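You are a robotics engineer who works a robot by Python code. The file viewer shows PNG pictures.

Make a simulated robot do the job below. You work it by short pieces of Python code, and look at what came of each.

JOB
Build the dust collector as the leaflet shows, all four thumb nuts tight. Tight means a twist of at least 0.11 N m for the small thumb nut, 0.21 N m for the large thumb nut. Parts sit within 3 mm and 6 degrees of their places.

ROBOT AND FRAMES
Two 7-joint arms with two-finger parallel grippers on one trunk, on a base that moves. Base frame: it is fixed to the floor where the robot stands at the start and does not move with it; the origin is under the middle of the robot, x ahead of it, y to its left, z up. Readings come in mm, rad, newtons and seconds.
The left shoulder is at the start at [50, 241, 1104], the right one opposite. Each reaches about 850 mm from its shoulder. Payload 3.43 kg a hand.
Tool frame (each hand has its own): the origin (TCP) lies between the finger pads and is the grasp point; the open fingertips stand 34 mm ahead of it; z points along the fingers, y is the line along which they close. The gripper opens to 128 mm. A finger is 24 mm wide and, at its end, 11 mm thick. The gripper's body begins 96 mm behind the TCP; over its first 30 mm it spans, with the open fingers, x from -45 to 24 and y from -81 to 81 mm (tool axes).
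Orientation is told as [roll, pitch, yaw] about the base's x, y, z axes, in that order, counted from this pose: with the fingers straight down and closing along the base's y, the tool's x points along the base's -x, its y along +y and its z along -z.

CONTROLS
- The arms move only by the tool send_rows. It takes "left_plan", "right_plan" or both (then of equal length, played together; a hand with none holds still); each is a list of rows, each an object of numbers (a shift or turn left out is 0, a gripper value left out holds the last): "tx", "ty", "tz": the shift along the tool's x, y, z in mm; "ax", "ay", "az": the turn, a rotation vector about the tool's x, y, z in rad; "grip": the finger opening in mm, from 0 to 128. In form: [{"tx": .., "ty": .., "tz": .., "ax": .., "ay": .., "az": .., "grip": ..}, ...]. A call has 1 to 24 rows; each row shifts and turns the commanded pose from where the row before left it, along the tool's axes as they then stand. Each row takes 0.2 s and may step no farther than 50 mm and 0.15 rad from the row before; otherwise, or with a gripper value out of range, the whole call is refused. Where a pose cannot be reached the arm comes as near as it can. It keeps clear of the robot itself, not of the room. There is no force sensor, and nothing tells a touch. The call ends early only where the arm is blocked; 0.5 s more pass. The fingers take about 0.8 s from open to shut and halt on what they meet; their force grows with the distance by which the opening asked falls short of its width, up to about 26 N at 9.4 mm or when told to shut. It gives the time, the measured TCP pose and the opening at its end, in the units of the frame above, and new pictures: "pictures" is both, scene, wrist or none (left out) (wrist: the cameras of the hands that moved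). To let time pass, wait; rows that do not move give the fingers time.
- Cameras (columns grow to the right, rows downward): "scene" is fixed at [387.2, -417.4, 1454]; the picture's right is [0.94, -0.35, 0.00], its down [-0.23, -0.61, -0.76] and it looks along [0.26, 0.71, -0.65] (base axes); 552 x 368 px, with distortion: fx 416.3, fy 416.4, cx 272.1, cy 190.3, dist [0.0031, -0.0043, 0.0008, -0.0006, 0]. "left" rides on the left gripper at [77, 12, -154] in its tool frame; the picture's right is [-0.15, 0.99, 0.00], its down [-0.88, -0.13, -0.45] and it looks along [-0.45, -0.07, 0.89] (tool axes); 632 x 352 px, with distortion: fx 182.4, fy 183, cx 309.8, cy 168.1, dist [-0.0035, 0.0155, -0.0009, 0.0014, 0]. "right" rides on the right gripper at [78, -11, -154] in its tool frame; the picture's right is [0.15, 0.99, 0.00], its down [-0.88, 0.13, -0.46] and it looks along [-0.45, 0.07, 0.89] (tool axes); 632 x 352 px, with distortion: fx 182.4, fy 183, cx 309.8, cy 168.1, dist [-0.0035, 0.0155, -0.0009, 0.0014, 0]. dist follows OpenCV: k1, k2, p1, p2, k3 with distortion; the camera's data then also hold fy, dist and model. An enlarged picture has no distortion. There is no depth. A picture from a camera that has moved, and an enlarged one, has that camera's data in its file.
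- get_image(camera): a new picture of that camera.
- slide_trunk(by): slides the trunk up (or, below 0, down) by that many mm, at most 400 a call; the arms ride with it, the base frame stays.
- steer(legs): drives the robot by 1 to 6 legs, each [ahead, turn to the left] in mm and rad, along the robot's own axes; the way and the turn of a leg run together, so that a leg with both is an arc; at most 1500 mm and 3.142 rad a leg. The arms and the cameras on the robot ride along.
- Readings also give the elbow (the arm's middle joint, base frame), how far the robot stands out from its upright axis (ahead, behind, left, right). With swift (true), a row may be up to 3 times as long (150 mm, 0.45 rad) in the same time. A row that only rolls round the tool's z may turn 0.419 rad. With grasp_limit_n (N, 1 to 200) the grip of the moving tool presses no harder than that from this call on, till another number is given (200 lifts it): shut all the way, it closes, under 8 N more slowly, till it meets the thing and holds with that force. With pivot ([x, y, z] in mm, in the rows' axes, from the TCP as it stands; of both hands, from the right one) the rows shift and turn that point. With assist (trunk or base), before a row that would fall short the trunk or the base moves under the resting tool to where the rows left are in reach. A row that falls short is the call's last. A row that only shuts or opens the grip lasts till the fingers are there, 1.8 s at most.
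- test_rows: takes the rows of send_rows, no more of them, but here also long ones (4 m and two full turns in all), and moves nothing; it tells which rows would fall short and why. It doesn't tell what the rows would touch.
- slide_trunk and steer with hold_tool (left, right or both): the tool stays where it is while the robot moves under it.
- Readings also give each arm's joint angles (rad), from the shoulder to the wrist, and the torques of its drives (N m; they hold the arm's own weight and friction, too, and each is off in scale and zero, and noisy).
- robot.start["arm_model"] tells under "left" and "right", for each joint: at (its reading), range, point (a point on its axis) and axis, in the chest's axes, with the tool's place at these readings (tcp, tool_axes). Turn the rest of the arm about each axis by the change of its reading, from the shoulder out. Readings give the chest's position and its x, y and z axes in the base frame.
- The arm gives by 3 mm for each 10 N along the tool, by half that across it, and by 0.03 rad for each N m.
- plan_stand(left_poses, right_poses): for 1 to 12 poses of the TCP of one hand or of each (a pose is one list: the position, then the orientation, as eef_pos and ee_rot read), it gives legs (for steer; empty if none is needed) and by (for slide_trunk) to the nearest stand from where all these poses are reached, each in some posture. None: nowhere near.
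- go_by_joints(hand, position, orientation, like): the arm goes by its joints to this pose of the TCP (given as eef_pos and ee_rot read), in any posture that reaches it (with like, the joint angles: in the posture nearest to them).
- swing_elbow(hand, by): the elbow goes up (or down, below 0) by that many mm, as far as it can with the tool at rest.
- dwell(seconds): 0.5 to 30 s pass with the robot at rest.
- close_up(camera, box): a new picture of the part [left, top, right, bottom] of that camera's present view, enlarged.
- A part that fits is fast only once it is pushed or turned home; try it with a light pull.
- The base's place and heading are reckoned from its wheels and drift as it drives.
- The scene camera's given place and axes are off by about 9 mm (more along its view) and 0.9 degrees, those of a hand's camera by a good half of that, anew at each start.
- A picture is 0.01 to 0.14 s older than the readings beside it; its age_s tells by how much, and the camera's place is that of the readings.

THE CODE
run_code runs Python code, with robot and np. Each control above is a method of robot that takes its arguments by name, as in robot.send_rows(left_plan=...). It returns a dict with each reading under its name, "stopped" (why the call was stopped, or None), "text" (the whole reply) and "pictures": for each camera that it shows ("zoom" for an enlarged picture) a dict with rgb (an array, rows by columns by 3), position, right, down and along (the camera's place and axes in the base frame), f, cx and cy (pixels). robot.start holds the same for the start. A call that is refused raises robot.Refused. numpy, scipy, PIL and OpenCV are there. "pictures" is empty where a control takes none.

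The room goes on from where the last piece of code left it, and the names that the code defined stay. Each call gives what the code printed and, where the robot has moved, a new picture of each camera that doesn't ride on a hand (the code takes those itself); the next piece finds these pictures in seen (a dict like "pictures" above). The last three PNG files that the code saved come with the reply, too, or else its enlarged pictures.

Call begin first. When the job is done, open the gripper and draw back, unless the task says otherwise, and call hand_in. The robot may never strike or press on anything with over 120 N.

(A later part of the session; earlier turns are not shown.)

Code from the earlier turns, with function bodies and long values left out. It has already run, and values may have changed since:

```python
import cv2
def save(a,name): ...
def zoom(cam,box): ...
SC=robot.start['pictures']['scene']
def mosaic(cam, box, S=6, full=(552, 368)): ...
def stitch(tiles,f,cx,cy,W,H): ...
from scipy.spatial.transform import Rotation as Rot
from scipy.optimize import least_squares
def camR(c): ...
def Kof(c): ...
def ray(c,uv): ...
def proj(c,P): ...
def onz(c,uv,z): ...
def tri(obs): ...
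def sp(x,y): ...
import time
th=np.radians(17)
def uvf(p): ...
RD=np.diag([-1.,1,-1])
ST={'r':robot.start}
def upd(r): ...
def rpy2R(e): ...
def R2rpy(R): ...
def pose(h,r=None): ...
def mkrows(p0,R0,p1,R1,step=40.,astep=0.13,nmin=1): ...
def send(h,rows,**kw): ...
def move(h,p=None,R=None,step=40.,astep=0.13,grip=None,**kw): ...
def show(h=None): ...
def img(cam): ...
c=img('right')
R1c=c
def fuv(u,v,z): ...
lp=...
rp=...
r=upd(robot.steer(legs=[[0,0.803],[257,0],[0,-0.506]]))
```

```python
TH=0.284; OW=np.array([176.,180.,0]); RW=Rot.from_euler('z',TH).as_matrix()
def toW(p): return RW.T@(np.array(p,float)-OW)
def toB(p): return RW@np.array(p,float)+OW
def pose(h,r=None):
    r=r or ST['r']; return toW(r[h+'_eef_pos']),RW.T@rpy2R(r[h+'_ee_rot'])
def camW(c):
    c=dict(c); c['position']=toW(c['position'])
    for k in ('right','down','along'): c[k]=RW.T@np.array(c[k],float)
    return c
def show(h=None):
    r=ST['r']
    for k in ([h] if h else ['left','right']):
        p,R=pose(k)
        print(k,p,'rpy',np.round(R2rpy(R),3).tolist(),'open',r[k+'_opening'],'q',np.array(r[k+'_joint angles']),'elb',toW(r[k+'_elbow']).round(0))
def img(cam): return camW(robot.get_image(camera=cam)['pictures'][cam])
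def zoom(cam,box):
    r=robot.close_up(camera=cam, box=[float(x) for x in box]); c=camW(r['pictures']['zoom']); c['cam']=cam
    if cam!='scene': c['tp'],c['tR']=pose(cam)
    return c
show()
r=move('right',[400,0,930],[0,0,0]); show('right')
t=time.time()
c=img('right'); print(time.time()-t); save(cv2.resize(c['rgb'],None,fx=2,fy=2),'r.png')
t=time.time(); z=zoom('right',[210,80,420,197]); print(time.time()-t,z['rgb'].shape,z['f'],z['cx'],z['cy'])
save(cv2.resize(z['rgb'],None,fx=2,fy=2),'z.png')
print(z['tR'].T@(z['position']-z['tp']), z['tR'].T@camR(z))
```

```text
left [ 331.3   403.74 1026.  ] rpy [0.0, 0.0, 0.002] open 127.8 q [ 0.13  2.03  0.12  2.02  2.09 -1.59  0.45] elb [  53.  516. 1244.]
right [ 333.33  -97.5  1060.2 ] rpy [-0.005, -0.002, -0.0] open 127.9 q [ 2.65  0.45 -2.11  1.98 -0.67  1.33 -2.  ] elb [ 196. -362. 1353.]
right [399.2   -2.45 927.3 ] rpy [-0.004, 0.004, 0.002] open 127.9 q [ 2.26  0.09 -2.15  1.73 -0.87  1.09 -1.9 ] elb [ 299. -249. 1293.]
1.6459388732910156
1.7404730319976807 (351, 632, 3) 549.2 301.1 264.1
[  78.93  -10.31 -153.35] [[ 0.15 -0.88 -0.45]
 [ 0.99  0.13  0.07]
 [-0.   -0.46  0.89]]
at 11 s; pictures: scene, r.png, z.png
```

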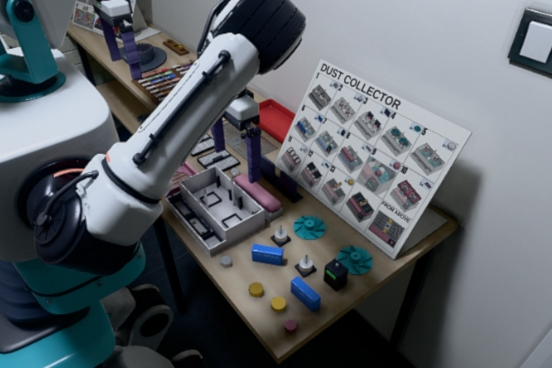

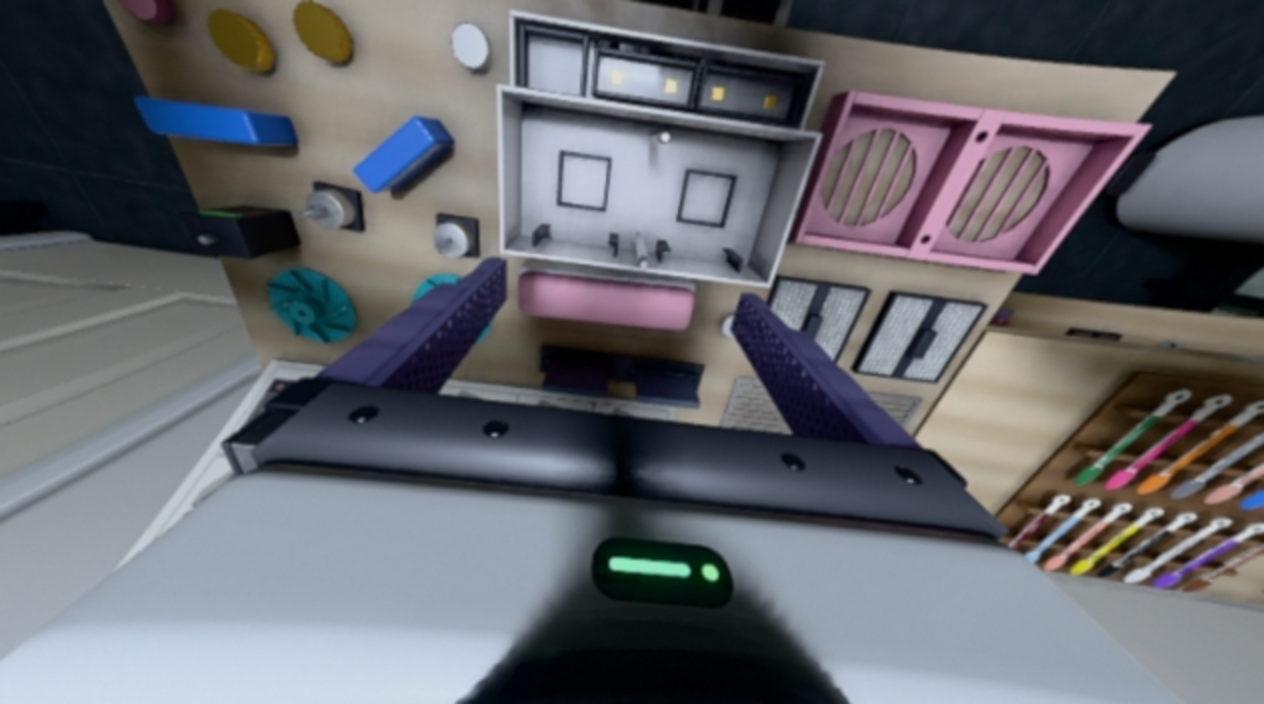

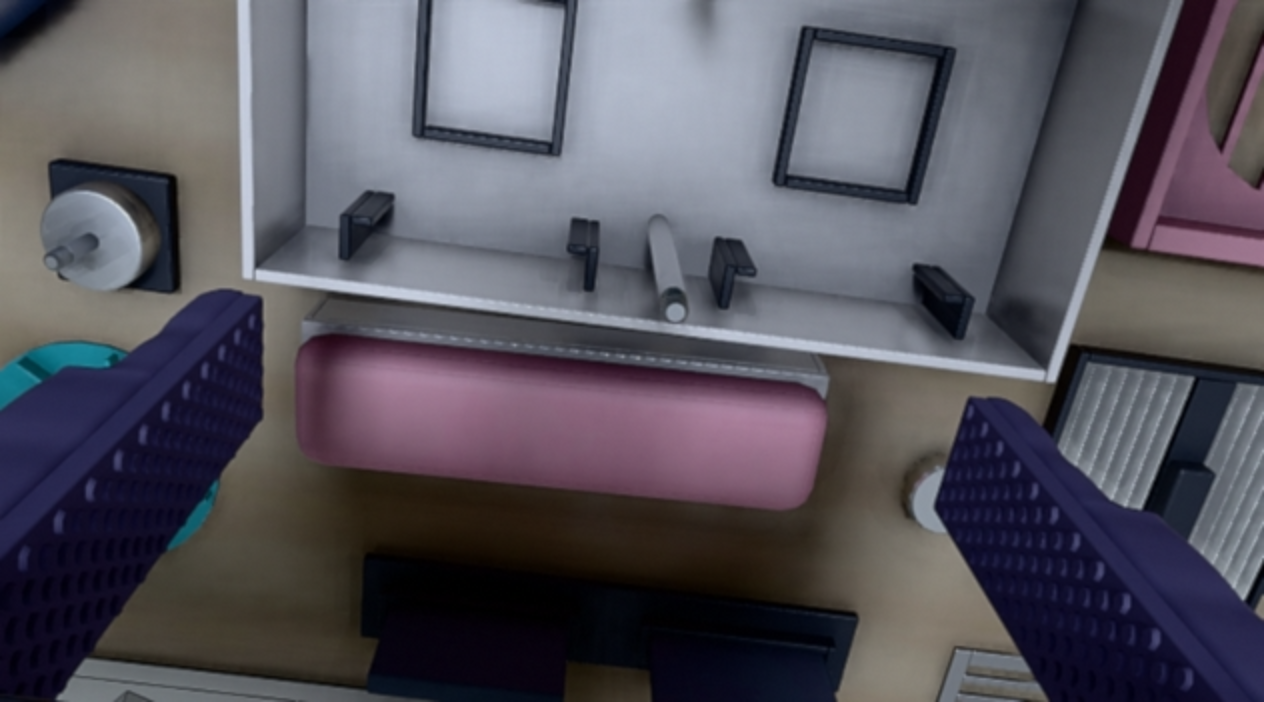

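```python
CMD={}
for h in ('left','right'): CMD[h]=pose(h)
def integ(h,rows):
    p,R=CMD[h]; p=p.copy()
    for w in rows:
        p=p+R@np.array([w.get('tx',0),w.get('ty',0),w.get('tz',0)]); R=R@Rot.from_rotvec([w.get('ax',0),w.get('ay',0),w.get('az',0)]).as_matrix()
    CMD[h]=(p,R)
def send(h,rows,**kw):
    r=None
    for i in range(0,len(rows),24):
        r=upd(robot.send_rows(**{h+'_plan':rows[i:i+24]},**kw)); integ(h,rows[i:i+24])
        if r.get('stopped'): CMD[h]=pose(h); break
    return r
def move(h,p=None,R=None,step=40.,astep=0.13,grip=None,**kw):
    p0,R0=CMD[h]
    p1=p0 if p is None else np.array(p,float); R1=R0 if R is None else (rpy2R(R) if np.ndim(R)==1 else R)
    rows=mkrows(p0,R0,p1,R1,step,astep)
    if grip is not None: rows[0]['grip']=float(grip)
    return send(h,rows,**kw)
def err(h):
    p,R=pose(h); pc,Rc=CMD[h]
    return np.r_[p-pc,1000*Rot.from_matrix(R@Rc.T).as_rotvec()]
for d in ([0,0,0],[0,0,0],[1,0,0],[1,0,0],[0,1,0],[0,1,0],[0,0,5],[-30,0,0],[0,-30,0],[0,0,-5],[28,28,0]):
    move('right',CMD['right'][0]+d)
    c=img('right'); p,R=pose('right')
    print(d,err('right'),R.T@(c['position']-p),1000*Rot.from_matrix(R.T@camR(c)).as_rotvec(), ST['r']['chest position'])
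print(ST['r']['text'])
```

```text
[0, 0, 0] [ 0.44  0.08  1.    2.   -5.   -2.  ] [  76.92   -9.9  -153.96] [-391.14 -335.79 1396.42] [177.8, 180.6, 1104.4]
[0, 0, 0] [ 0.34  0.11  1.    2.   -5.   -2.  ] [  76.95   -9.99 -153.96] [-391.55 -335.64 1396.37] [177.8, 180.6, 1104.4]
[1, 0, 0] [ 0.17  0.8   0.2   2.   -5.   -2.  ] [  77.6   -11.16 -154.46] [-388.57 -332.94 1395.09] [177.8, 180.6, 1104.4]
[1, 0, 0] [-0.3   1.9   2.1   4.   -5.   -2.01] [  77.03  -11.74 -153.48] [-388.67 -336.67 1395.86] [177.7, 180.6, 1104.4]
[0, 1, 0] [-0.3   0.9   2.1   4.   -5.   -2.01] [  76.9   -11.68 -153.48] [-388.49 -336.79 1395.82] [177.8, 180.6, 1104.4]
[0, 1, 0] [-0.7  2.1  1.   2.  -5.  -2. ] [  76.86  -12.21 -155.65] [-389.12 -336.1  1395.21] [177.8, 180.6, 1104.4]
[0, 0, 5] [-1.12  2.43  2.2   2.   -5.   -2.  ] [  77.89  -11.8  -154.25] [-389.7  -333.72 1395.27] [177.7, 180.5, 1104.4]
[-30, 0, 0] [-0.58  2.17  1.7   2.01 -6.   -2.  ] [  77.39  -11.69 -154.33] [-390.7  -334.54 1395.65] [178.0, 180.6, 1104.1]
[0, -30, 0] [-1.35 -0.83  0.9   4.01 -3.99 -0.01] [  77.38   -9.35 -153.6 ] [-389.01 -335.66 1395.69] [177.7, 180.8, 1104.1]
[0, 0, -5] [-1.32  0.72  1.4   3.01 -4.   -1.01] [  77.08  -10.71 -153.99] [-389.65 -337.32 1394.05] [177.8, 180.6, 1104.1]
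[28, 28, 0] [ 0.46 -0.55  1.    3.    1.   -1.01] [  78.55  -11.34 -154.2 ] [-389.1  -337.6  1393.98] [177.6, 180.3, 1104.1]
time_s: 16.5
left_eef_pos: [381.0, 660.0, 1026.2]
left_ee_rot: [0.0, -0.002, 0.286]
left_opening: 127.8
left_joint angles: [0.126, 2.03, 0.124, 2.018, 2.091, -1.592, 0.454]
left_joint torques: [5.42, 9.66, 5.37, -2.17, 0.07, -0.13, 0.05]
left_elbow: [83.1, 693.7, 1245.0]
right_eef_pos: [560.5, 289.1, 928.3]
right_ee_rot: [-0.001, 0.005, 0.285]
right_opening: 127.9
right_joint angles: [2.262, 0.099, -2.15, 1.73, -0.873, 1.091, -1.901]
right_joint torques: [11.17, 3.98, 3.32, -3.2, -0.02, -0.05, 0.04]
right_elbow: [535.7, 20.0, 1291.7]
right joints allow a turn about the tool's z of: [5.411, -1.222]
trunk travel left (down, up): [-275.0, 126.0]
robot x, y, heading: [176.0, 180.4, 0.283]
stands out: [443.0, 280.0, 590.0, 316.0]
chest position: [177.6, 180.3, 1104.1]
chest axes: [[0.9598, 0.2807, 0.0004], [-0.2807, 0.9598, 0.0003], [-0.0003, -0.0004, 1.0]]
at 16 s; pictures: scene
```

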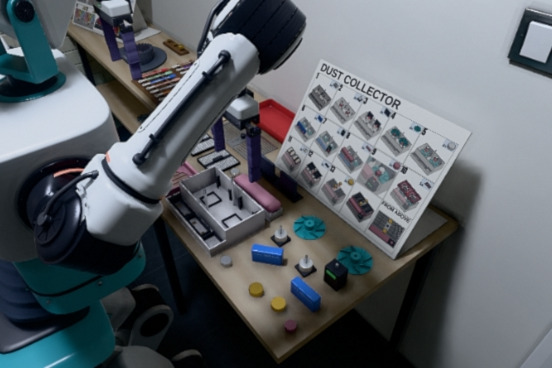

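```python
CT={'right':np.array([77.4,-11.05,-154.15]),'left':np.array([77.,12,-154])}
CR={'right':Rot.from_rotvec(np.array([-389.6,-335.7,1395.3])/1000).as_matrix()}
def tcp_from_cam(h,c):
    R=camR(c)@CR[h].T; return c['position']-R@CT[h],R
def errc(h,c):
    p,R=tcp_from_cam(h,c); pc,Rc=CMD[h]
    return np.r_[p-pc,1000*Rot.from_matrix(R@Rc.T).as_rotvec()]
ims=[]
for d in ([0,0,0],[1,0,0],[1,0,0],[0,1,0],[0,1,0],[0,0,1],[0,0,1],[-1,0,0],[-1,0,0],[0,-1,0],[0,-1,0],[0,0,-1],[0,0,-1]):
    move('right',CMD['right'][0]+d)
    c=zoom('right',[260,60,365,118]); ims.append(c)
    print(d,err('right'),errc('right',c))
```

```text
[0, 0, 0] [ 0.53 -0.68  0.6   3.   -1.   -1.01] [-0.45 -1.23  0.75  1.76 -1.74 -0.22]
[1, 0, 0] [-0.27 -0.    2.2   4.01 -4.99 -1.01] [-0.39 -0.28  1.43  2.03 -5.35 -1.37]
[1, 0, 0] [ 0.08  1.06  2.3   2.01 -5.   -1.  ] [-1.32 -0.41  2.47  1.65 -4.53 -1.66]
[0, 1, 0] [-0.35 -0.34  3.    4.01 -4.99 -1.01] [-1.43  1.25  2.7   3.54 -3.36 -1.65]
[0, 1, 0] [-1.1   1.8   2.9   2.01 -5.   -1.  ] [-1.59  0.67  2.54 -0.16 -3.15 -1.53]
[0, 0, 1] [-1.1   1.8   1.9   2.01 -5.   -1.  ] [-1.5   0.63  1.54 -0.1  -3.12 -1.76]
[0, 0, 1] [-0.99  2.18  1.6   2.01 -5.   -1.  ] [-0.81  0.59  1.29  3.84 -4.51 -3.02]
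[-1, 0, 0] [-1.1   1.57  2.8   4.01 -4.99 -1.01] [-0.88  1.09  2.04  2.24 -2.87 -3.19]
[-1, 0, 0] [-0.97  1.82  2.7   2.01 -5.   -1.  ] [-0.    1.92  1.79  4.18 -4.45 -3.04]
[0, -1, 0] [ 0.13  2.3   2.5   4.01 -4.99 -1.01] [-0.21  1.73  1.96  3.59 -4.15 -1.69]
[0, -1, 0] [-0.09  1.48  0.5   4.01 -4.99 -1.01] [-0.47  1.73  1.79  1.79 -4.84 -0.22]
[0, 0, -1] [-0.57  1.62  2.1   4.01 -4.99 -1.01] [-1.25  1.12  2.8   2.6  -3.6  -1.31]
[0, 0, -1] [ 0.88  2.66  2.8   2.01 -5.   -1.  ] [-1.01  2.08  1.28  3.19 -3.26 -2.49]
at 22 s; pictures: scene, 092_zoom.png, 094_zoom.png, 096_zoom.png
```

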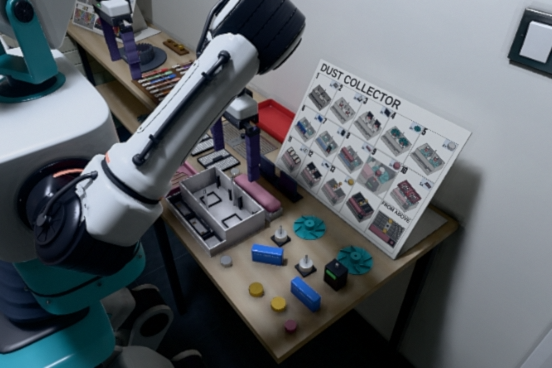

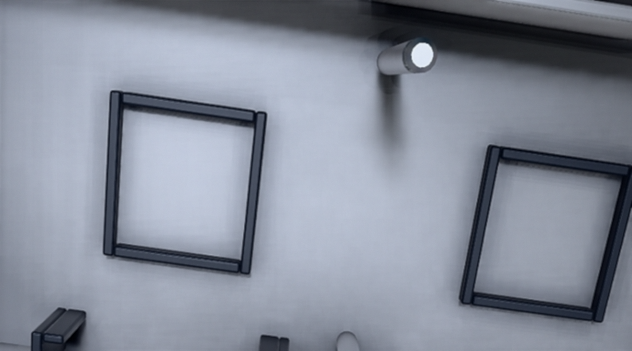

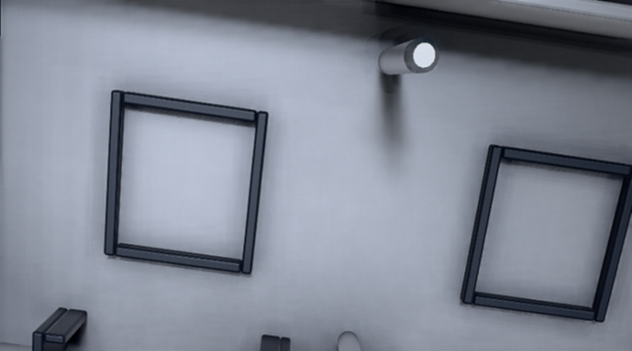

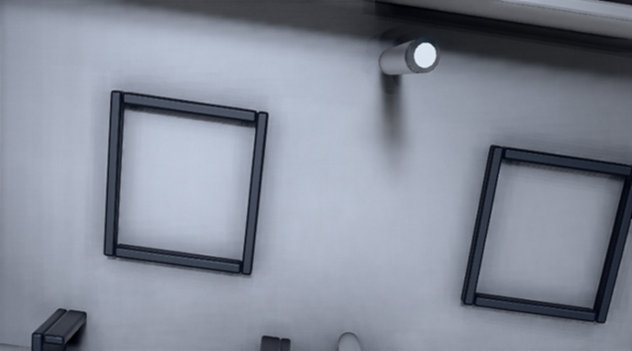

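```python
ds=np.cumsum([[0,0,0],[1,0,0],[1,0,0],[0,1,0],[0,1,0],[0,0,1],[0,0,1],[-1,0,0],[-1,0,0],[0,-1,0],[0,-1,0],[0,0,-1],[0,0,-1]],0)
c0=ims[0]; o=[]
for d,c in zip(ds,ims):
    g=cv2.cvtColor(c['rgb'],cv2.COLOR_RGB2GRAY)[20:100,380:470]
    ys,xs=np.nonzero(g>215); uv=(xs.mean()+380,ys.mean()+20)
    # fixed nominal camera shifted by command
    cc=dict(c0); cc['position']=c0['position']+d
    print(d,np.round(uv,1),'cmd',onz(cc,uv,840),'cam',onz(c,uv,840))
```

```text
[0 0 0] [442.7  56.1] cmd [311.63  11.55 840.  ] cam [311.63  11.55 840.  ]
[1 0 0] [441.5  51.8] cmd [311.96  11.18 840.  ] cam [312.35  12.3  840.  ]
[2 0 0] [437.7  48.1] cmd [312.45  10.32 840.  ] cam [311.79  11.41 840.  ]
code13:6: RuntimeWarning: Mean of empty slice.
  ys,xs=np.nonzero(g>215); uv=(xs.mean()+380,ys.mean()+20)
numpy/_core/_methods.py:144: RuntimeWarning: invalid value encountered in scalar divide
  ret = ret.dtype.type(ret / rcount)
[2 1 0] [nan nan] cmd [nan nan nan] cam [nan nan nan]
[2 2 0] [426.8  42.5] cmd [311.82  10.05 840.  ] cam [310.74  12.05 840.  ]
[2 2 1] [422.2  43.3] cmd [312.04   9.27 840.  ] cam [311.11  11.16 840.  ]
[2 2 2] [422.5  43.8] cmd [312.06   9.45 840.  ] cam [311.97  11.74 840.  ]
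[1 2 2] [419.7  44.5] cmd [311.26   8.94 840.  ] cam [310.91  11.67 840.  ]
[0 2 2] [417.3  52.2] cmd [311.63   8.72 840.  ] cam [312.32  12.41 840.  ]
[0 1 2] [417.4  54. ] cmd [311.93   7.81 840.  ] cam [312.37  11.15 840.  ]
[0 0 2] [421.7  54.7] cmd [311.92   7.66 840.  ] cam [312.16  10.7  840.  ]
[0 0 1] [423.7  54.8] cmd [311.93   7.96 840.  ] cam [311.23  10.66 840.  ]
[0 0 0] [424.6  54.9] cmd [311.96   8.05 840.  ] cam [311.54  11.72 840.  ]
at 22 s; pictures: none, as the robot has not moved
```

```python
import pickle
def lookpose(ctr,d,rpy):
    R=rpy2R(rpy); return np.array(ctr,float)-R[:,2]*d+R[:,0]*(-5),R
def yawof(R): return R2rpy(R)[2]
VR=[]
def zb(cx,cy,S): 
    w,h=632/S,352/S; return [cx-w/2,cy-h/2,cx+w/2,cy+h/2]
def zoomat(cam,P,S,hint=None):
    # enlarged picture centred on W point P
    if cam=='scene': c=SCW; W,H=552,368
    else:
        p,R=pose(cam); Rc=R@CR[cam]; c=dict(position=p+R@CT[cam],right=Rc[:,0],down=Rc[:,1],along=Rc[:,2],f=182.4,fy=183.,cx=309.8,cy=168.1); W,H=632,352
    u,v=proj(c,P)[0]; w,h=W/S,H/S
    u=np.clip(u,w/2,W-w/2); v=np.clip(v,h/2,H-h/2)
    return zoom(cam,[u-w/2,v-h/2,u+w/2,v+h/2])
SCW=camW(SC)
ctr=[340,10,780]
views=[(0,0,0,130),(0,0,0.5,130),(0,0,1.0,130),(0.35,0,0.3,160),(-0.35,0,0,160),(0,0.3,0,140),(0,-0.35,0,140),(0,0,-0.8,130),(0,0,-1.57,130),(0.3,0,-1.57,150),(-0.3,0,-1.57,150),(0,0,-2.3,130),(0,0,-3.1,130),(0,0,-3.1,200),(0,0,-2.0,200),(0,0,-0.6,200)]
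for a_,b_,y_,d in views:
    p,R=lookpose(ctr,d,[a_,b_,y_])
    r=move('right',p,R,astep=0.14)
    e=err('right')
    if r.get('stopped') or np.abs(e[:3]).max()>6: print('bad',e,r['text'][-300:]); break
    c=zoomat('right',ctr,2.4); VR.append(c); print((a_,b_,y_,d),e)
def sheet(ims,name,cols=3,s=1.0):
    ims=[cv2.resize(i,None,fx=s,fy=s,interpolation=cv2.INTER_AREA if s<1 else cv2.INTER_CUBIC) if s!=1 else i for i in ims]
    H=max(i.shape[0] for i in ims);W=max(i.shape[1] for i in ims)
    rows=int(np.ceil(len(ims)/cols)); out=np.zeros((rows*H,cols*W,3),np.uint8)
    for k,i in enumerate(ims): out[k//cols*H:k//cols*H+i.shape[0],k%cols*W:k%cols*W+i.shape[1]]=i
    save(out,name)
sheet([c['rgb'] for c in VR],'s.png',4,0.7)
```

```text
(0, 0, 0, 130) [-2.16  1.81  1.3   6.   -6.   -0.98]
(0, 0, 0.5, 130) [-1.27  2.14  1.9   7.66 -1.52 -0.98]
(0, 0, 1.0, 130) [-0.72  1.08  2.2   5.59 -2.39  2.  ]
(0.35, 0, 0.3, 160) [-0.07  1.53  1.8   3.08 -3.24 -6.  ]
(-0.35, 0, 0, 160) [-0.88  1.99  3.9  -0.   -2.   -2.  ]
(0, 0.3, 0, 140) [-1.15  1.69  3.83  3.82 -5.01 -4.17]
(0, -0.35, 0, 140) [ 4.15  0.32  2.67  9.49 28.99  0.29]
(0, 0, -0.8, 130) [ 4.17  1.91  0.9   8.29 31.69 -2.76]
(0, 0, -1.57, 130) [ 4.39  1.77  1.6   8.99 30.   -0.86]
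(0.3, 0, -1.57, 150) [ 5.27  1.78  1.6   9.05 30.98 -4.86]
(-0.3, 0, -1.57, 150) [ 4.15  1.47  0.4   8.02 35.99 -2.86]
(0, 0, -2.3, 130) [ 3.27  2.01  1.5   7.67 28.04 -3.17]
(0, 0, -3.1, 130) [ 3.88  2.03  1.    5.74 33.24 -7.11]
bad [ 6.07  0.24  1.9  10.72 32.45 -4.19] n about the tool's z of: [2.443, -4.538]
trunk travel left (down, up): [-275.0, 126.0]
robot x, y, heading: [176.0, 180.4, 0.283]
stands out: [444.0, 280.0, 590.0, 319.0]
chest position: [177.5, 182.3, 1103.7]
chest axes: [[0.9598, 0.2808, -0.0001], [-0.2808, 0.9598, -0.0001], [0.0001, 0.0001, 1.0]]
at 42 s; pictures: scene, s.png
```

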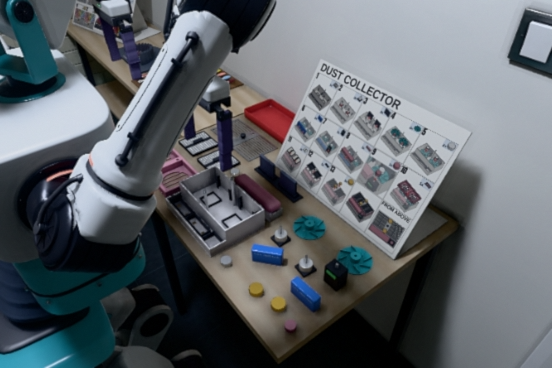

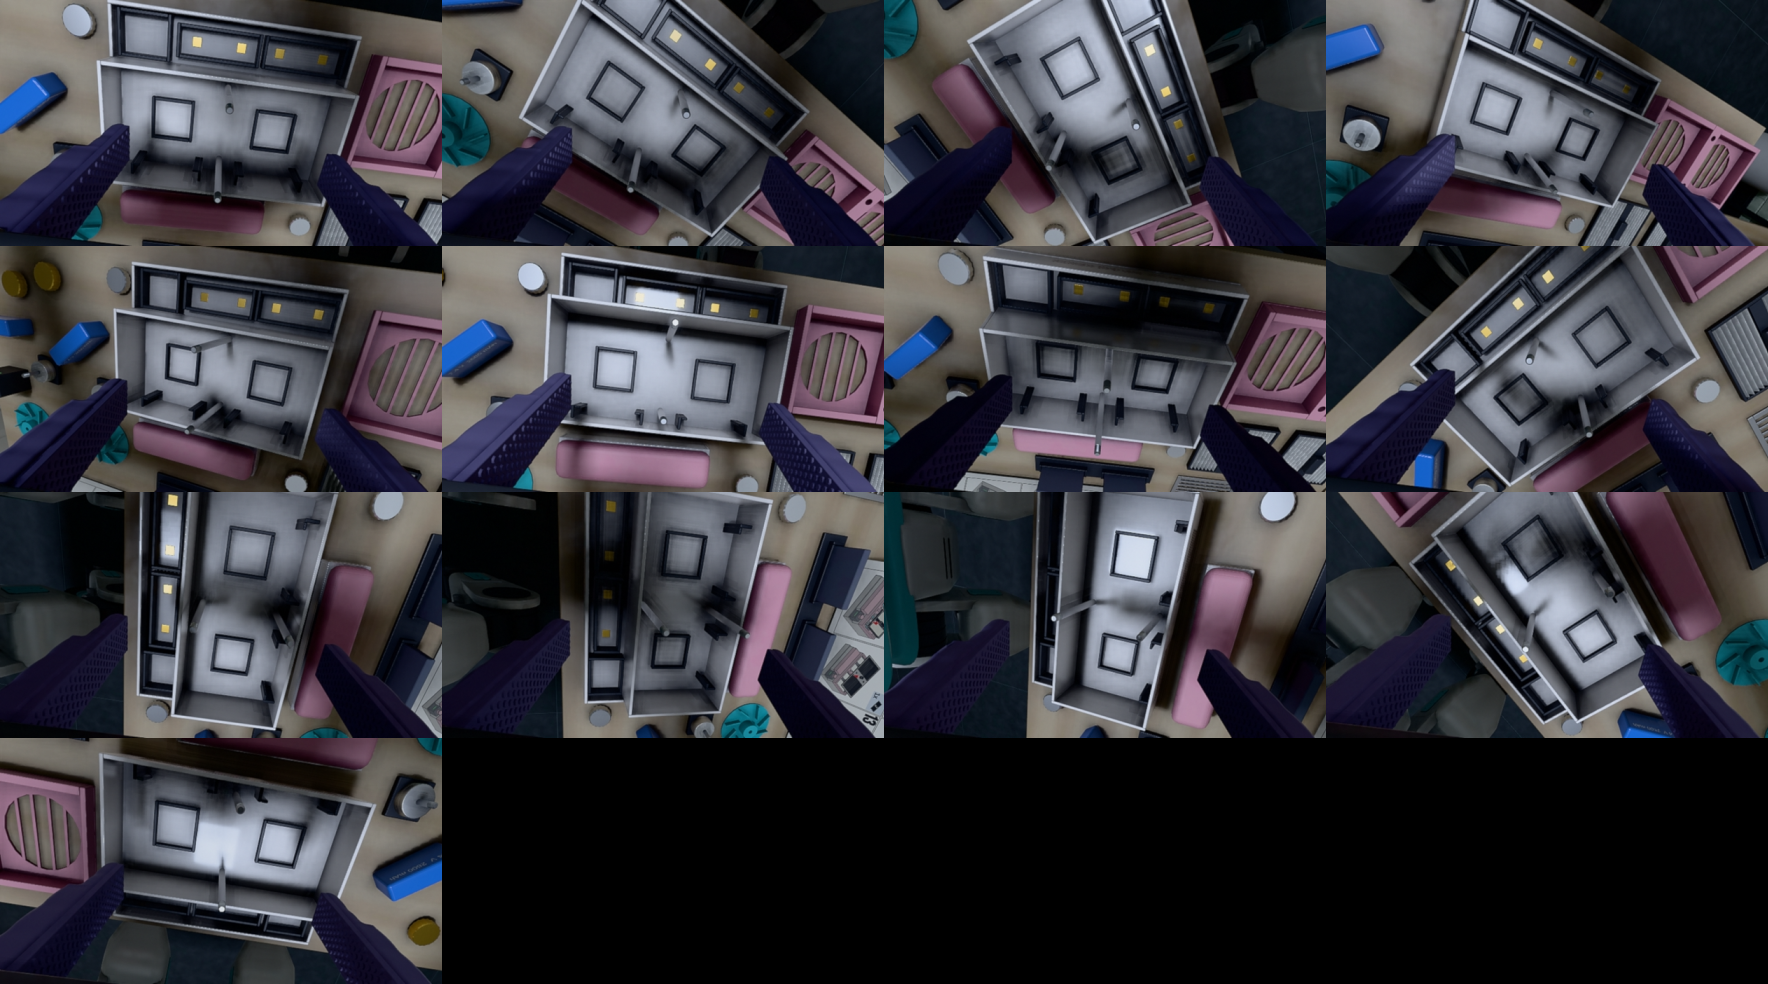

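```python
def send(h,rows,sync=0.35,**kw):
    r=None
    for i in range(0,len(rows),24):
        r=upd(robot.send_rows(**{h+'_plan':rows[i:i+24]},**kw)); integ(h,rows[i:i+24])
        extra=[l for l in r['text'].split('\n') if not any(l.startswith(s) for s in ('time_s','left_','right_','left joints','right joints','trunk travel','robot x','stands out','chest '))]
        if extra: print('NOTE',extra)
        e=err(h)
        if r.get('stopped') or (extra and (np.abs(e[:3]).max()>3 or np.abs(e[3:]).max()>15)):
            print('resync',e); CMD[h]=pose(h); r['bad']=True; break
    if sync and not r.get('bad'):
        e=err(h); p,R=CMD[h]; CMD[h]=(p+sync*e[:3],Rot.from_rotvec(sync*e[3:]/1000).as_matrix()@R)
    return r
CMD['right']=pose('right')
for a_,b_,y_,d in [(0,0,-3.1,200),(0,0,-2.0,200),(0,0,-0.6,200),(0,0,0,200)]:
    p,R=lookpose(ctr,d,[a_,b_,y_])
    r=move('right',p,R,astep=0.14)
    c=zoomat('right',ctr,3); VR.append(c); print((a_,b_,y_,d),err('right'))
def grid(im,s=2,step=50):
    im=cv2.resize(im,None,fx=s,fy=s,interpolation=cv2.INTER_CUBIC).copy()
    return im
sheet([grid(VR[i]['rgb'],1.5) for i in (0,5,12,8)],'s.png',2)
```

```text
(0, 0, -3.1, 200) [-0.92 -0.05 -0.72 -3.13 -2.74  1.94]
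(0, 0, -2.0, 200) [ 0.69  1.55 -0.85 -0.11 -4.95  3.24]
(0, 0, -0.6, 200) [ 0.24  0.19 -0.97  0.   -0.    2.6 ]
(0, 0, 0, 200) [ 0.06 -0.54  0.59  0.   -1.3   1.3 ]
at 49 s; pictures: scene, s.png
```

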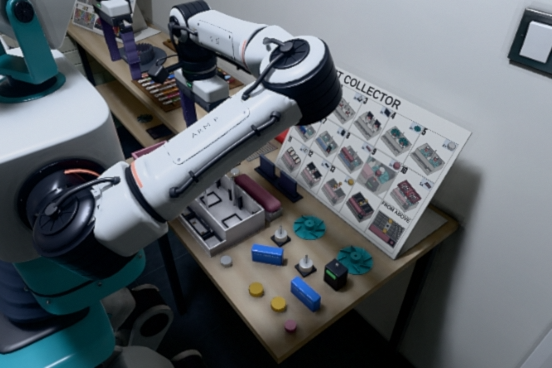

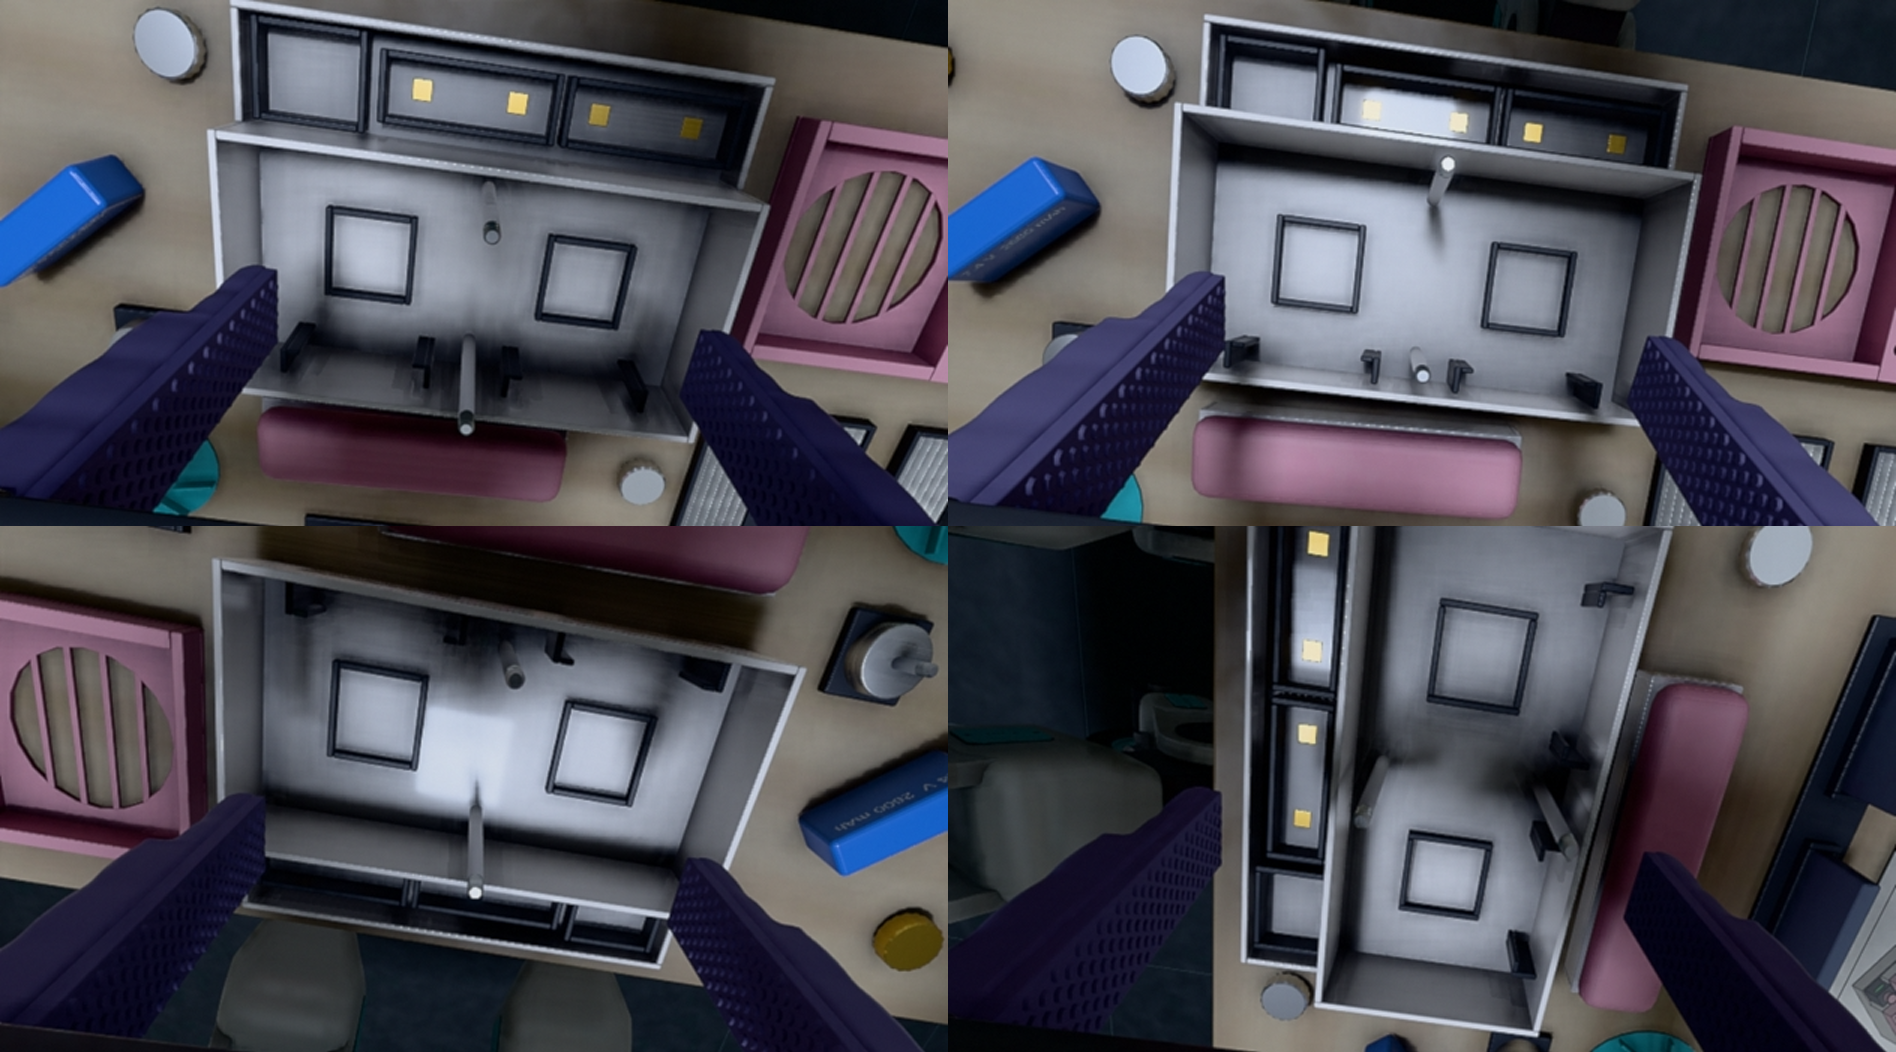

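```python
clicks={0:((0,0),{'rNR':(208,130),'rNL':(770,205),'rFL':(691,441),'lNL':(775,79),'aNR':(327,205),'aNL':(419,216),'aFL':(411,304),'aFR':(325,295),'bNR':(550,235),'bNL':(637,245),'bFL':(619,329),'bFR':(535,319),'pN':(491,236),'pF':(466,428),'g1':(422,90),'g2':(517,103),'g3':(599,115),'g4':(691,127)}),
5:((948,0),{'rNR':(1175,103),'rNL':(1701,175),'lNR':(1204,15),'lNL':(1688,86),'aNR':(1278,214),'aNL':(1366,225),'aFL':(1359,313),'aFR':(1271,303),'bNR':(1492,241),'bNL':(1577,252),'bFL':(1564,337),'bFR':(1481,328),'pN':(1448,163),'pF':(1422,375),'g1':(1372,110),'g2':(1459,122),'g3':(1533,133),'g4':(1616,144)}),
12:((0,526),{'rFL':(213,558),'rFR':(806,668),'lNR':(661,968),'bFL':(333,659),'bFR':(429,674),'bNR':(417,770),'bNL':(327,756),'aFL':(566,699),'aFR':(658,714),'aNR':(632,806),'aNL':(546,792),'pF':(515,680),'pN':(475,892)}),
8:((948,526),{'rNR':(1314,1005),'rFR':(1539,1035),'lNR':(1241,961),'bNL':(1440,599),'bFL':(1538,613),'bFR':(1518,714),'bNR':(1426,701),'aNL':(1408,831),'aFL':(1493,842),'aFR':(1479,920),'aNR':(1399,909),'g4':(1318,543),'g3':(1312,650),'g2':(1307,733),'g1':(1302,818)})}
obs=[]
for i,(o,d) in clicks.items():
    for k,uv in d.items(): obs.append((i,k,((uv[0]-o[0]+0.0)/1.5-0.17,(uv[1]-o[1])/1.5-0.17)))
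names=sorted({k for _,k,_ in obs})
P0={k:tri([(VR[i],uv) for i,kk,uv in obs if kk==k])[0] for k in names}
def adj(c,x):
    # x: shift (camera axes, mm) and turn (camera axes, mrad)
    R=camR(c); R2=R@Rot.from_rotvec(np.array(x[3:6])/1000).as_matrix(); d=dict(c)
    d['position']=c['position']+R@np.array(x[:3]); d['right'],d['down'],d['along']=R2.T; return d
def pj(c,P):
    Q=(np.atleast_2d(P)-c['position'])@np.array([c['right'],c['down'],c['along']]).T
    return Q[:,:2]/Q[:,2:]*c['f']+[c['cx'],c['cy']]
vi=list(clicks)
def res(x):
    he=x[:6]; vv=x[6:6+24].reshape(4,6); P=x[30:].reshape(-1,3); out=[]
    cs={i:adj(adj(VR[i],he),vv[j]) for j,i in enumerate(vi)}
    for i,k,uv in obs: out+=list((pj(cs[i],P[names.index(k)])[0]-uv)/0.6)
    return np.r_[out,he/[5,5,5,9,9,9],(vv/[.5,.5,.5,1.5,1.5,1.5]).ravel()]
s=least_squares(res,np.r_[np.zeros(30),np.ravel([P0[k] for k in names])])
print(s.x[:6],s.cost,len(obs))
P1=dict(zip(names,s.x[30:].reshape(-1,3)))
for k in names: print(k,P1[k])
```

```text
[-2.3   4.51  1.15 -7.46 -0.13 -7.87] 36.44194131625364 64
aFL [374.87 -18.1  770.93]
aFR [376.25 -58.38 771.65]
aNL [334.45 -19.4  770.95]
aNR [335.74 -59.39 771.66]
bFL [372.25  79.99 773.13]
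bFR [373.64  40.35 770.77]
bNL [332.44  78.74 772.97]
bNR [333.47  39.23 772.23]
g1 [284.35 -23.34 766.25]
g2 [283.33  16.19 765.69]
g3 [282.7   50.8  765.36]
g4 [281.48  90.4  764.45]
lNL [259.6  109.46 788.55]
lNR [263.35 -94.26 786.19]
pF [389.35  11.17 855.73]
pN [318.53   9.45 855.79]
rFL [402.39 112.69 817.9 ]
rFR [407.39 -88.83 819.4 ]
rNL [300.63 110.72 817.93]
rNR [305.57 -92.   818.24]
at 49 s; pictures: none, as the robot has not moved
```

```python
src='''
import numpy as np, cv2
from scipy.spatial.transform import Rotation as Rot
from scipy.optimize import least_squares
from scipy.ndimage import map_coordinates, gaussian_filter
COL={'table':(140,122,98),'alu':(185,185,195),'dark':(28,30,42),'gold':(230,190,80),'teal':(20,140,145),'blue':(25,85,200),'pink':(190,110,145),'yellow':(180,140,30),'steel':(150,150,158),'navy':(50,55,85),'white':(200,200,205),'green':(60,170,90),'grey':(115,115,120),'finger':(55,45,100),'occ':None,'none':None}
def box(x0,x1,y0,y1,z0,z1,mat,use=True): return ('b',np.array([(x0+x1)/2,(y0+y1)/2,(z0+z1)/2]),np.abs([(x1-x0)/2,(y1-y0)/2,(z1-z0)/2]),mat,use)
def cbox(cx,cy,sx,sy,z0,z1,mat,use=True): return box(cx-sx/2,cx+sx/2,cy-sy/2,cy+sy/2,z0,z1,mat,use)
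def cyl(cx,cy,r,z0,z1,mat,use=True): return ('c',np.array([cx,cy,(z0+z1)/2]),np.array([r,r,abs(z1-z0)/2]),mat,use)
def frame(cx,cy,sx,sy,t,z0,z1,mat,use=True):
    return [box(cx-sx/2,cx-sx/2+t,cy-sy/2,cy+sy/2,z0,z1,mat,use),box(cx+sx/2-t,cx+sx/2,cy-sy/2,cy+sy/2,z0,z1,mat,use),box(cx-sx/2,cx+sx/2,cy-sy/2,cy-sy/2+t,z0,z1,mat,use),box(cx-sx/2,cx+sx/2,cy+sy/2-t,cy+sy/2,z0,z1,mat,use)]
def Rz(a): c,s=np.cos(a),np.sin(a); return np.array([[c,-s,0],[s,c,0],[0,0,1.]])
def rv(v): return cv2.Rodrigues(np.array(v,float))[0]
def place(prims,p,R=None):
    R=np.eye(3) if R is None else R; p=np.array(p,float)
    return [(q[0],p+R@q[1],q[2],q[3],q[4],R if len(q)<6 else R@q[5]) for q in prims]
def CRm(c): return np.array([c['right'],c['down'],c['along']]).T
def pj(c,P):
    Q=(np.atleast_2d(P)-c['position'])@CRm(c); return Q[:,:2]/Q[:,2:]*c['f']+[c['cx'],c['cy']]
def rays(c,uv):
    d=np.c_[(uv[:,0]-c['cx'])/c['f'],(uv[:,1]-c['cy'])/c['f'],np.ones(len(uv))]@CRm(c).T
    return d/np.linalg.norm(d,axis=1)[:,None]
def cast(prims,o,D):
    n=len(D); T=np.full(n,1e9); I=np.full(n,-1); NZ=np.zeros(n)
    for i,(k,c,h,mat,use,R) in enumerate(prims):
        oo=(o-c)@R; d=D@R; d=np.where(np.abs(d)<1e-12,1e-12,d)
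        t1=(-h-oo)/d; t2=(h-oo)/d; lo=np.minimum(t1,t2); hi=np.maximum(t1,t2)
        if k=='b':
            tn=lo.max(1); tf=hi.min(1); top=lo.argmax(1)==2
        else:
            a=d[:,0]**2+d[:,1]**2; b=oo[0]*d[:,0]+oo[1]*d[:,1]; cc=oo[0]**2+oo[1]**2-h[0]**2
            ds=b*b-a*cc; sq=np.sqrt(np.maximum(ds,0)); l=(-b-sq)/a; u=np.where(ds>0,(-b+sq)/a,-1e9)
            tn=np.maximum(l,lo[:,2]); tf=np.minimum(u,hi[:,2]); top=lo[:,2]>l
        m=(tn<tf)&(tn>0)&(tn<T); T[m]=tn[m]; I[m]=i; NZ[m]=top[m]
    return T,I,NZ
def samples(prims,c,sp):
    I=[];L=[];TG=[]
    for i,(k,ct,h,mat,use,R) in enumerate(prims):
        if not use or COL[mat] is None: continue
        s=sp*np.linalg.norm(ct-c['position'])/c['f']
        if k=='b':
            for a in range(3):
                n=int(2*h[a]/s)
                if n<1: continue
                t=(np.arange(n)+.5)/n*2-1; b,d=(a+1)%3,(a+2)%3
                for sb in(-1,1):
                    for sd in(-1,1):
                        l=np.zeros((n,3)); l[:,a]=t; l[:,b]=sb; l[:,d]=sd; L.append(l); I+=[i]*n; TG.append(np.tile(R[:,a],(n,1)))
        else:
            n=max(16,int(2*np.pi*h[0]/s)); t=np.arange(n)/n*2*np.pi
            for sz in(-1,1):
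                L.append(np.c_[np.cos(t),np.sin(t),np.full(n,sz)]); I+=[i]*n; TG.append(np.c_[-np.sin(t),np.cos(t),0*t]@R.T)
            oo=(c['position']-ct)@R; dd=np.hypot(oo[0],oo[1]); n=int(2*h[2]/s)
            if dd>h[0]*1.5 and n>=1:
                t=(np.arange(n)+.5)/n*2-1
                for sg in(-1,1):
                    a=np.arctan2(oo[1],oo[0])+sg*np.arccos(h[0]/dd)
                    L.append(np.c_[np.full(n,np.cos(a)),np.full(n,np.sin(a)),t]); I+=[i]*n; TG.append(np.tile(R[:,2],(n,1)))
    return np.array(I),np.vstack(L),np.vstack(TG)
def pts(prims,I,L):
    C=np.array([q[1] for q in prims]);H=np.array([q[2] for q in prims]);R=np.array([q[5] for q in prims])
    return C[I]+np.einsum('nij,nj->ni',R[I],L*H[I])
def edges(prims,c,sp=5,crease=('alu','pink','teal','yellow','steel','blue')):
    I,L,TG=samples(prims,c,sp); P=pts(prims,I,L); uv=pj(c,P); Hh,Ww=c['rgb'].shape[:2]
    m=(uv[:,0]>4)&(uv[:,0]<Ww-5)&(uv[:,1]>4)&(uv[:,1]<Hh-5)&((P-c['position'])@c['along']>10)
    I,L,TG,P,uv=I[m],L[m],TG[m],P[m],uv[m]
    t=pj(c,P+0.1*TG)-uv; tl=np.linalg.norm(t,axis=1); t/=tl[:,None]+1e-12; N=np.c_[-t[:,1],t[:,0]]
    o=c['position']; dist=np.linalg.norm(P-o,axis=1)
    T0,_,_=cast(prims,o,rays(c,uv)); m=(T0>dist-0.6)
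    I,L,P,uv,N=I[m],L[m],P[m],uv[m],N[m]
    cols=np.array([COL[q[3]] if COL[q[3]] is not None else (np.nan,)*3 for q in prims]+[(np.nan,)*3],float)
    mats=np.array([q[3] for q in prims]+['none'])
    sd={}
    for s in(-2.2,-.3,.3,2.2):
        T,J,Z=cast(prims,o,rays(c,uv+s*N)); sd[s]=(J,Z,mats[J],cols[J]*np.where(Z>0,1,0.62)[:,None])
    a,b=sd[-.3],sd[.3]
    ok=((a[2]!=b[2])|((a[1]!=b[1])&np.isin(a[2],crease)))&((a[0]==I)|(b[0]==I))&(sd[-2.2][2]==a[2])&(sd[2.2][2]==b[2])
    dc=b[3]-a[3]; nn=np.linalg.norm(dc,axis=1); ok&=np.nan_to_num(nn)>25
    return I[ok],L[ok],uv[ok],N[ok],dc[ok]/nn[ok,None]
def search(c,uv,N,dc,rng,thr=4.):
    if '_g' not in c: c['_g']=[gaussian_filter(c['rgb'][:,:,k].astype(np.float32),0.6) for k in range(3)]
    s=np.arange(-rng-1,rng+1.01,0.5); X=uv[:,:1]+N[:,:1]*s; Y=uv[:,1:]+N[:,1:]*s
    pr=0
    for w in(-1,0,1):
        pr=pr+sum(map_coordinates(c['_g'][k],[Y+w*N[:,:1],X-w*N[:,1:]],order=1,mode='nearest')*dc[:,k:k+1] for k in range(3))/3
    g=pr[:,2:]-pr[:,:-2]; s=s[1:-1]
    w=g*np.exp(-.5*(s/(rng*0.9))**2)
    pk=np.zeros_like(g,bool); pk[:,1:-1]=(g[:,1:-1]>=g[:,2:])&(g[:,1:-1]>g[:,:-2])
    j=np.where(pk,w,-1e9).argmax(1); j=np.clip(j,1,len(s)-2); r=np.arange(len(j))
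    y0,y1,y2=g[r,j-1],g[r,j],g[r,j+1]; den=y0-2*y1+y2
    off=s[j]+0.5*np.clip(0.5*(y0-y2)/np.where(den<-1e-6,den,-1e-6),-.5,.5)
    ok=pk[r,j]&(y1>thr)
    return off,ok,y1
def adj(c,x):
    R=CRm(c); R2=R@rv(np.array(x[3:6])/1000); d={k:v for k,v in c.items()}
    d['position']=c['position']+R@np.array(x[:3]); d['right'],d['down'],d['along']=R2.T; return d
def fit(build,par,sig,views,camf=None,rngs=(8,5,3,2),sp=5,psig=0.6,verbose=True,prior=None):
    """build(par,i)->prims ; camf(par,i)->camera ; sig: prior sd of the free parameters"""
    par=dict(par); keys=list(sig); x0=np.array([(prior or par)[k] for k in keys],float); sg=np.array([sig[k] for k in keys],float)
    camf=camf or (lambda p,i:views[i]); x=np.array([par[k] for k in keys],float)
    own=[int(k.split('@')[1]) if '@' in k else -1 for k in keys]
    def mk(x): p=dict(par); p.update(zip(keys,x)); return p
    for rng in rngs:
        p=mk(x); D=[]
        for i,v in enumerate(views):
            c=camf(p,i); I,L,uv,N,dc=edges(build(p,i),c,sp)
            if len(I)==0: D.append(None); continue
            off,ok,g=search(v,uv,N,dc,rng); w=np.clip(g/25,0.25,1)
            D.append((I[ok],L[ok],(uv+N*off[:,None])[ok],N[ok],w[ok]))
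        def rs(x,i):
            p=mk(x); I,L,uv,N,w=D[i]; return ((pj(camf(p,i),pts(build(p,i),I,L))-uv)*N).sum(1)
        JJ={}
        for i in range(len(views)):
            if D[i] is None or len(D[i][0])==0: continue
            r0=rs(x,i); J=np.zeros((len(r0),len(x)))
            for k in range(len(x)):
                if own[k] in(-1,i):
                    h=sg[k]*1e-3; xx=x.copy(); xx[k]+=h; J[:,k]=(rs(xx,i)-r0)/h
            JJ[i]=(r0,J,D[i][4])
        r0=np.concatenate([j[0] for j in JJ.values()]);J=np.vstack([j[1] for j in JJ.values()]);w0=np.concatenate([j[2] for j in JJ.values()])
        dx=np.zeros(len(x))
        for it in range(12):
            r=r0+J@dx; k=max(0.5,rng*0.4*0.8**it); w=w0/(1+(r/k)**2)/psig**2/3
            A=(J*w[:,None]).T@J+np.diag(1/sg**2); dx=np.linalg.solve(A,-(J*w[:,None]).T@r0-(x-x0)/sg**2)
        x=x+dx; r=r0+J@dx
    out=mk(x); sdv=dict(zip(keys,np.sqrt(np.diag(np.linalg.inv(A)))))
    if verbose: print('fit n',len(r),'med',round(float(np.median(np.abs(r))),2),'in',round(float((np.abs(r)<1).mean()),2))
    out['_sd']=sdv; out['_D']=D; out['_med']=float(np.median(np.abs(r))); return out
def overlay(prims,c,s=2,D=None,sp=4,col=(255,0,0)):
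    im=cv2.resize(c['rgb'],None,fx=s,fy=s,interpolation=cv2.INTER_CUBIC).copy()
    I,L,uv,N,dc=edges(prims,c,sp)
    for u in uv: cv2.circle(im,tuple(np.round(((u+.5)*s-.5)*8).astype(int)),6,col,-1,cv2.LINE_AA,3)
    return im
def ortho(c,z,x0,x1,y0,y1,s=4,p=(0,0,0),R=None):
    """top view at height z; picture up = +x, left = +y"""
    R=np.eye(3) if R is None else R
    X,Y=np.meshgrid(x1-(np.arange(int((x1-x0)*s))+.5)/s,y1-(np.arange(int((y1-y0)*s))+.5)/s,indexing='ij')
    uv=pj(c,np.c_[X.ravel(),Y.ravel(),np.full(X.size,z)]@R.T+np.array(p)).astype(np.float32).reshape(X.shape+(2,))
    return cv2.remap(c['rgb'],uv[...,0],uv[...,1],cv2.INTER_CUBIC)
'''
open('ef.py','w').write(src); exec(src)
HE={'right':s.x[:6].copy()}
Hp=np.array([354.1,10.3,0]); Hy=0.026
vs=[adj(adj(VR[i],HE['right']),s.x[6+6*j:12+6*j]) for j,i in enumerate(vi)]
def ticks(im,x0,x1,y0,y1,s,st=10):
    im=im.copy()
    for x in np.arange(np.ceil(x0/st)*st,x1,st):
        v=int((x1-x)*s); cv2.line(im,(0,v),(8,v),(255,255,0),1); cv2.putText(im,str(int(x)),(10,v+4),0,0.35,(255,255,0),1)
    for y in np.arange(np.ceil(y0/st)*st,y1,st):
        u=int((y1-y)*s); cv2.line(im,(u,0),(u,8),(255,255,0),1); cv2.putText(im,str(int(y)),(u-10,20),0,0.35,(255,255,0),1)
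    return im
sheet([ticks(ortho(vs[0],779,-100,-40,-110,110,6,Hp,Rz(Hy)),-100,-40,-110,110,6),ticks(ortho(vs[1],795,10,70,-110,110,6,Hp,Rz(Hy)),10,70,-110,110,6),ticks(ortho(vs[0],765,10,70,-110,110,6,Hp,Rz(Hy)),10,70,-110,110,6)],'s.png',1)
```

```text
at 49 s; pictures: s.png
```

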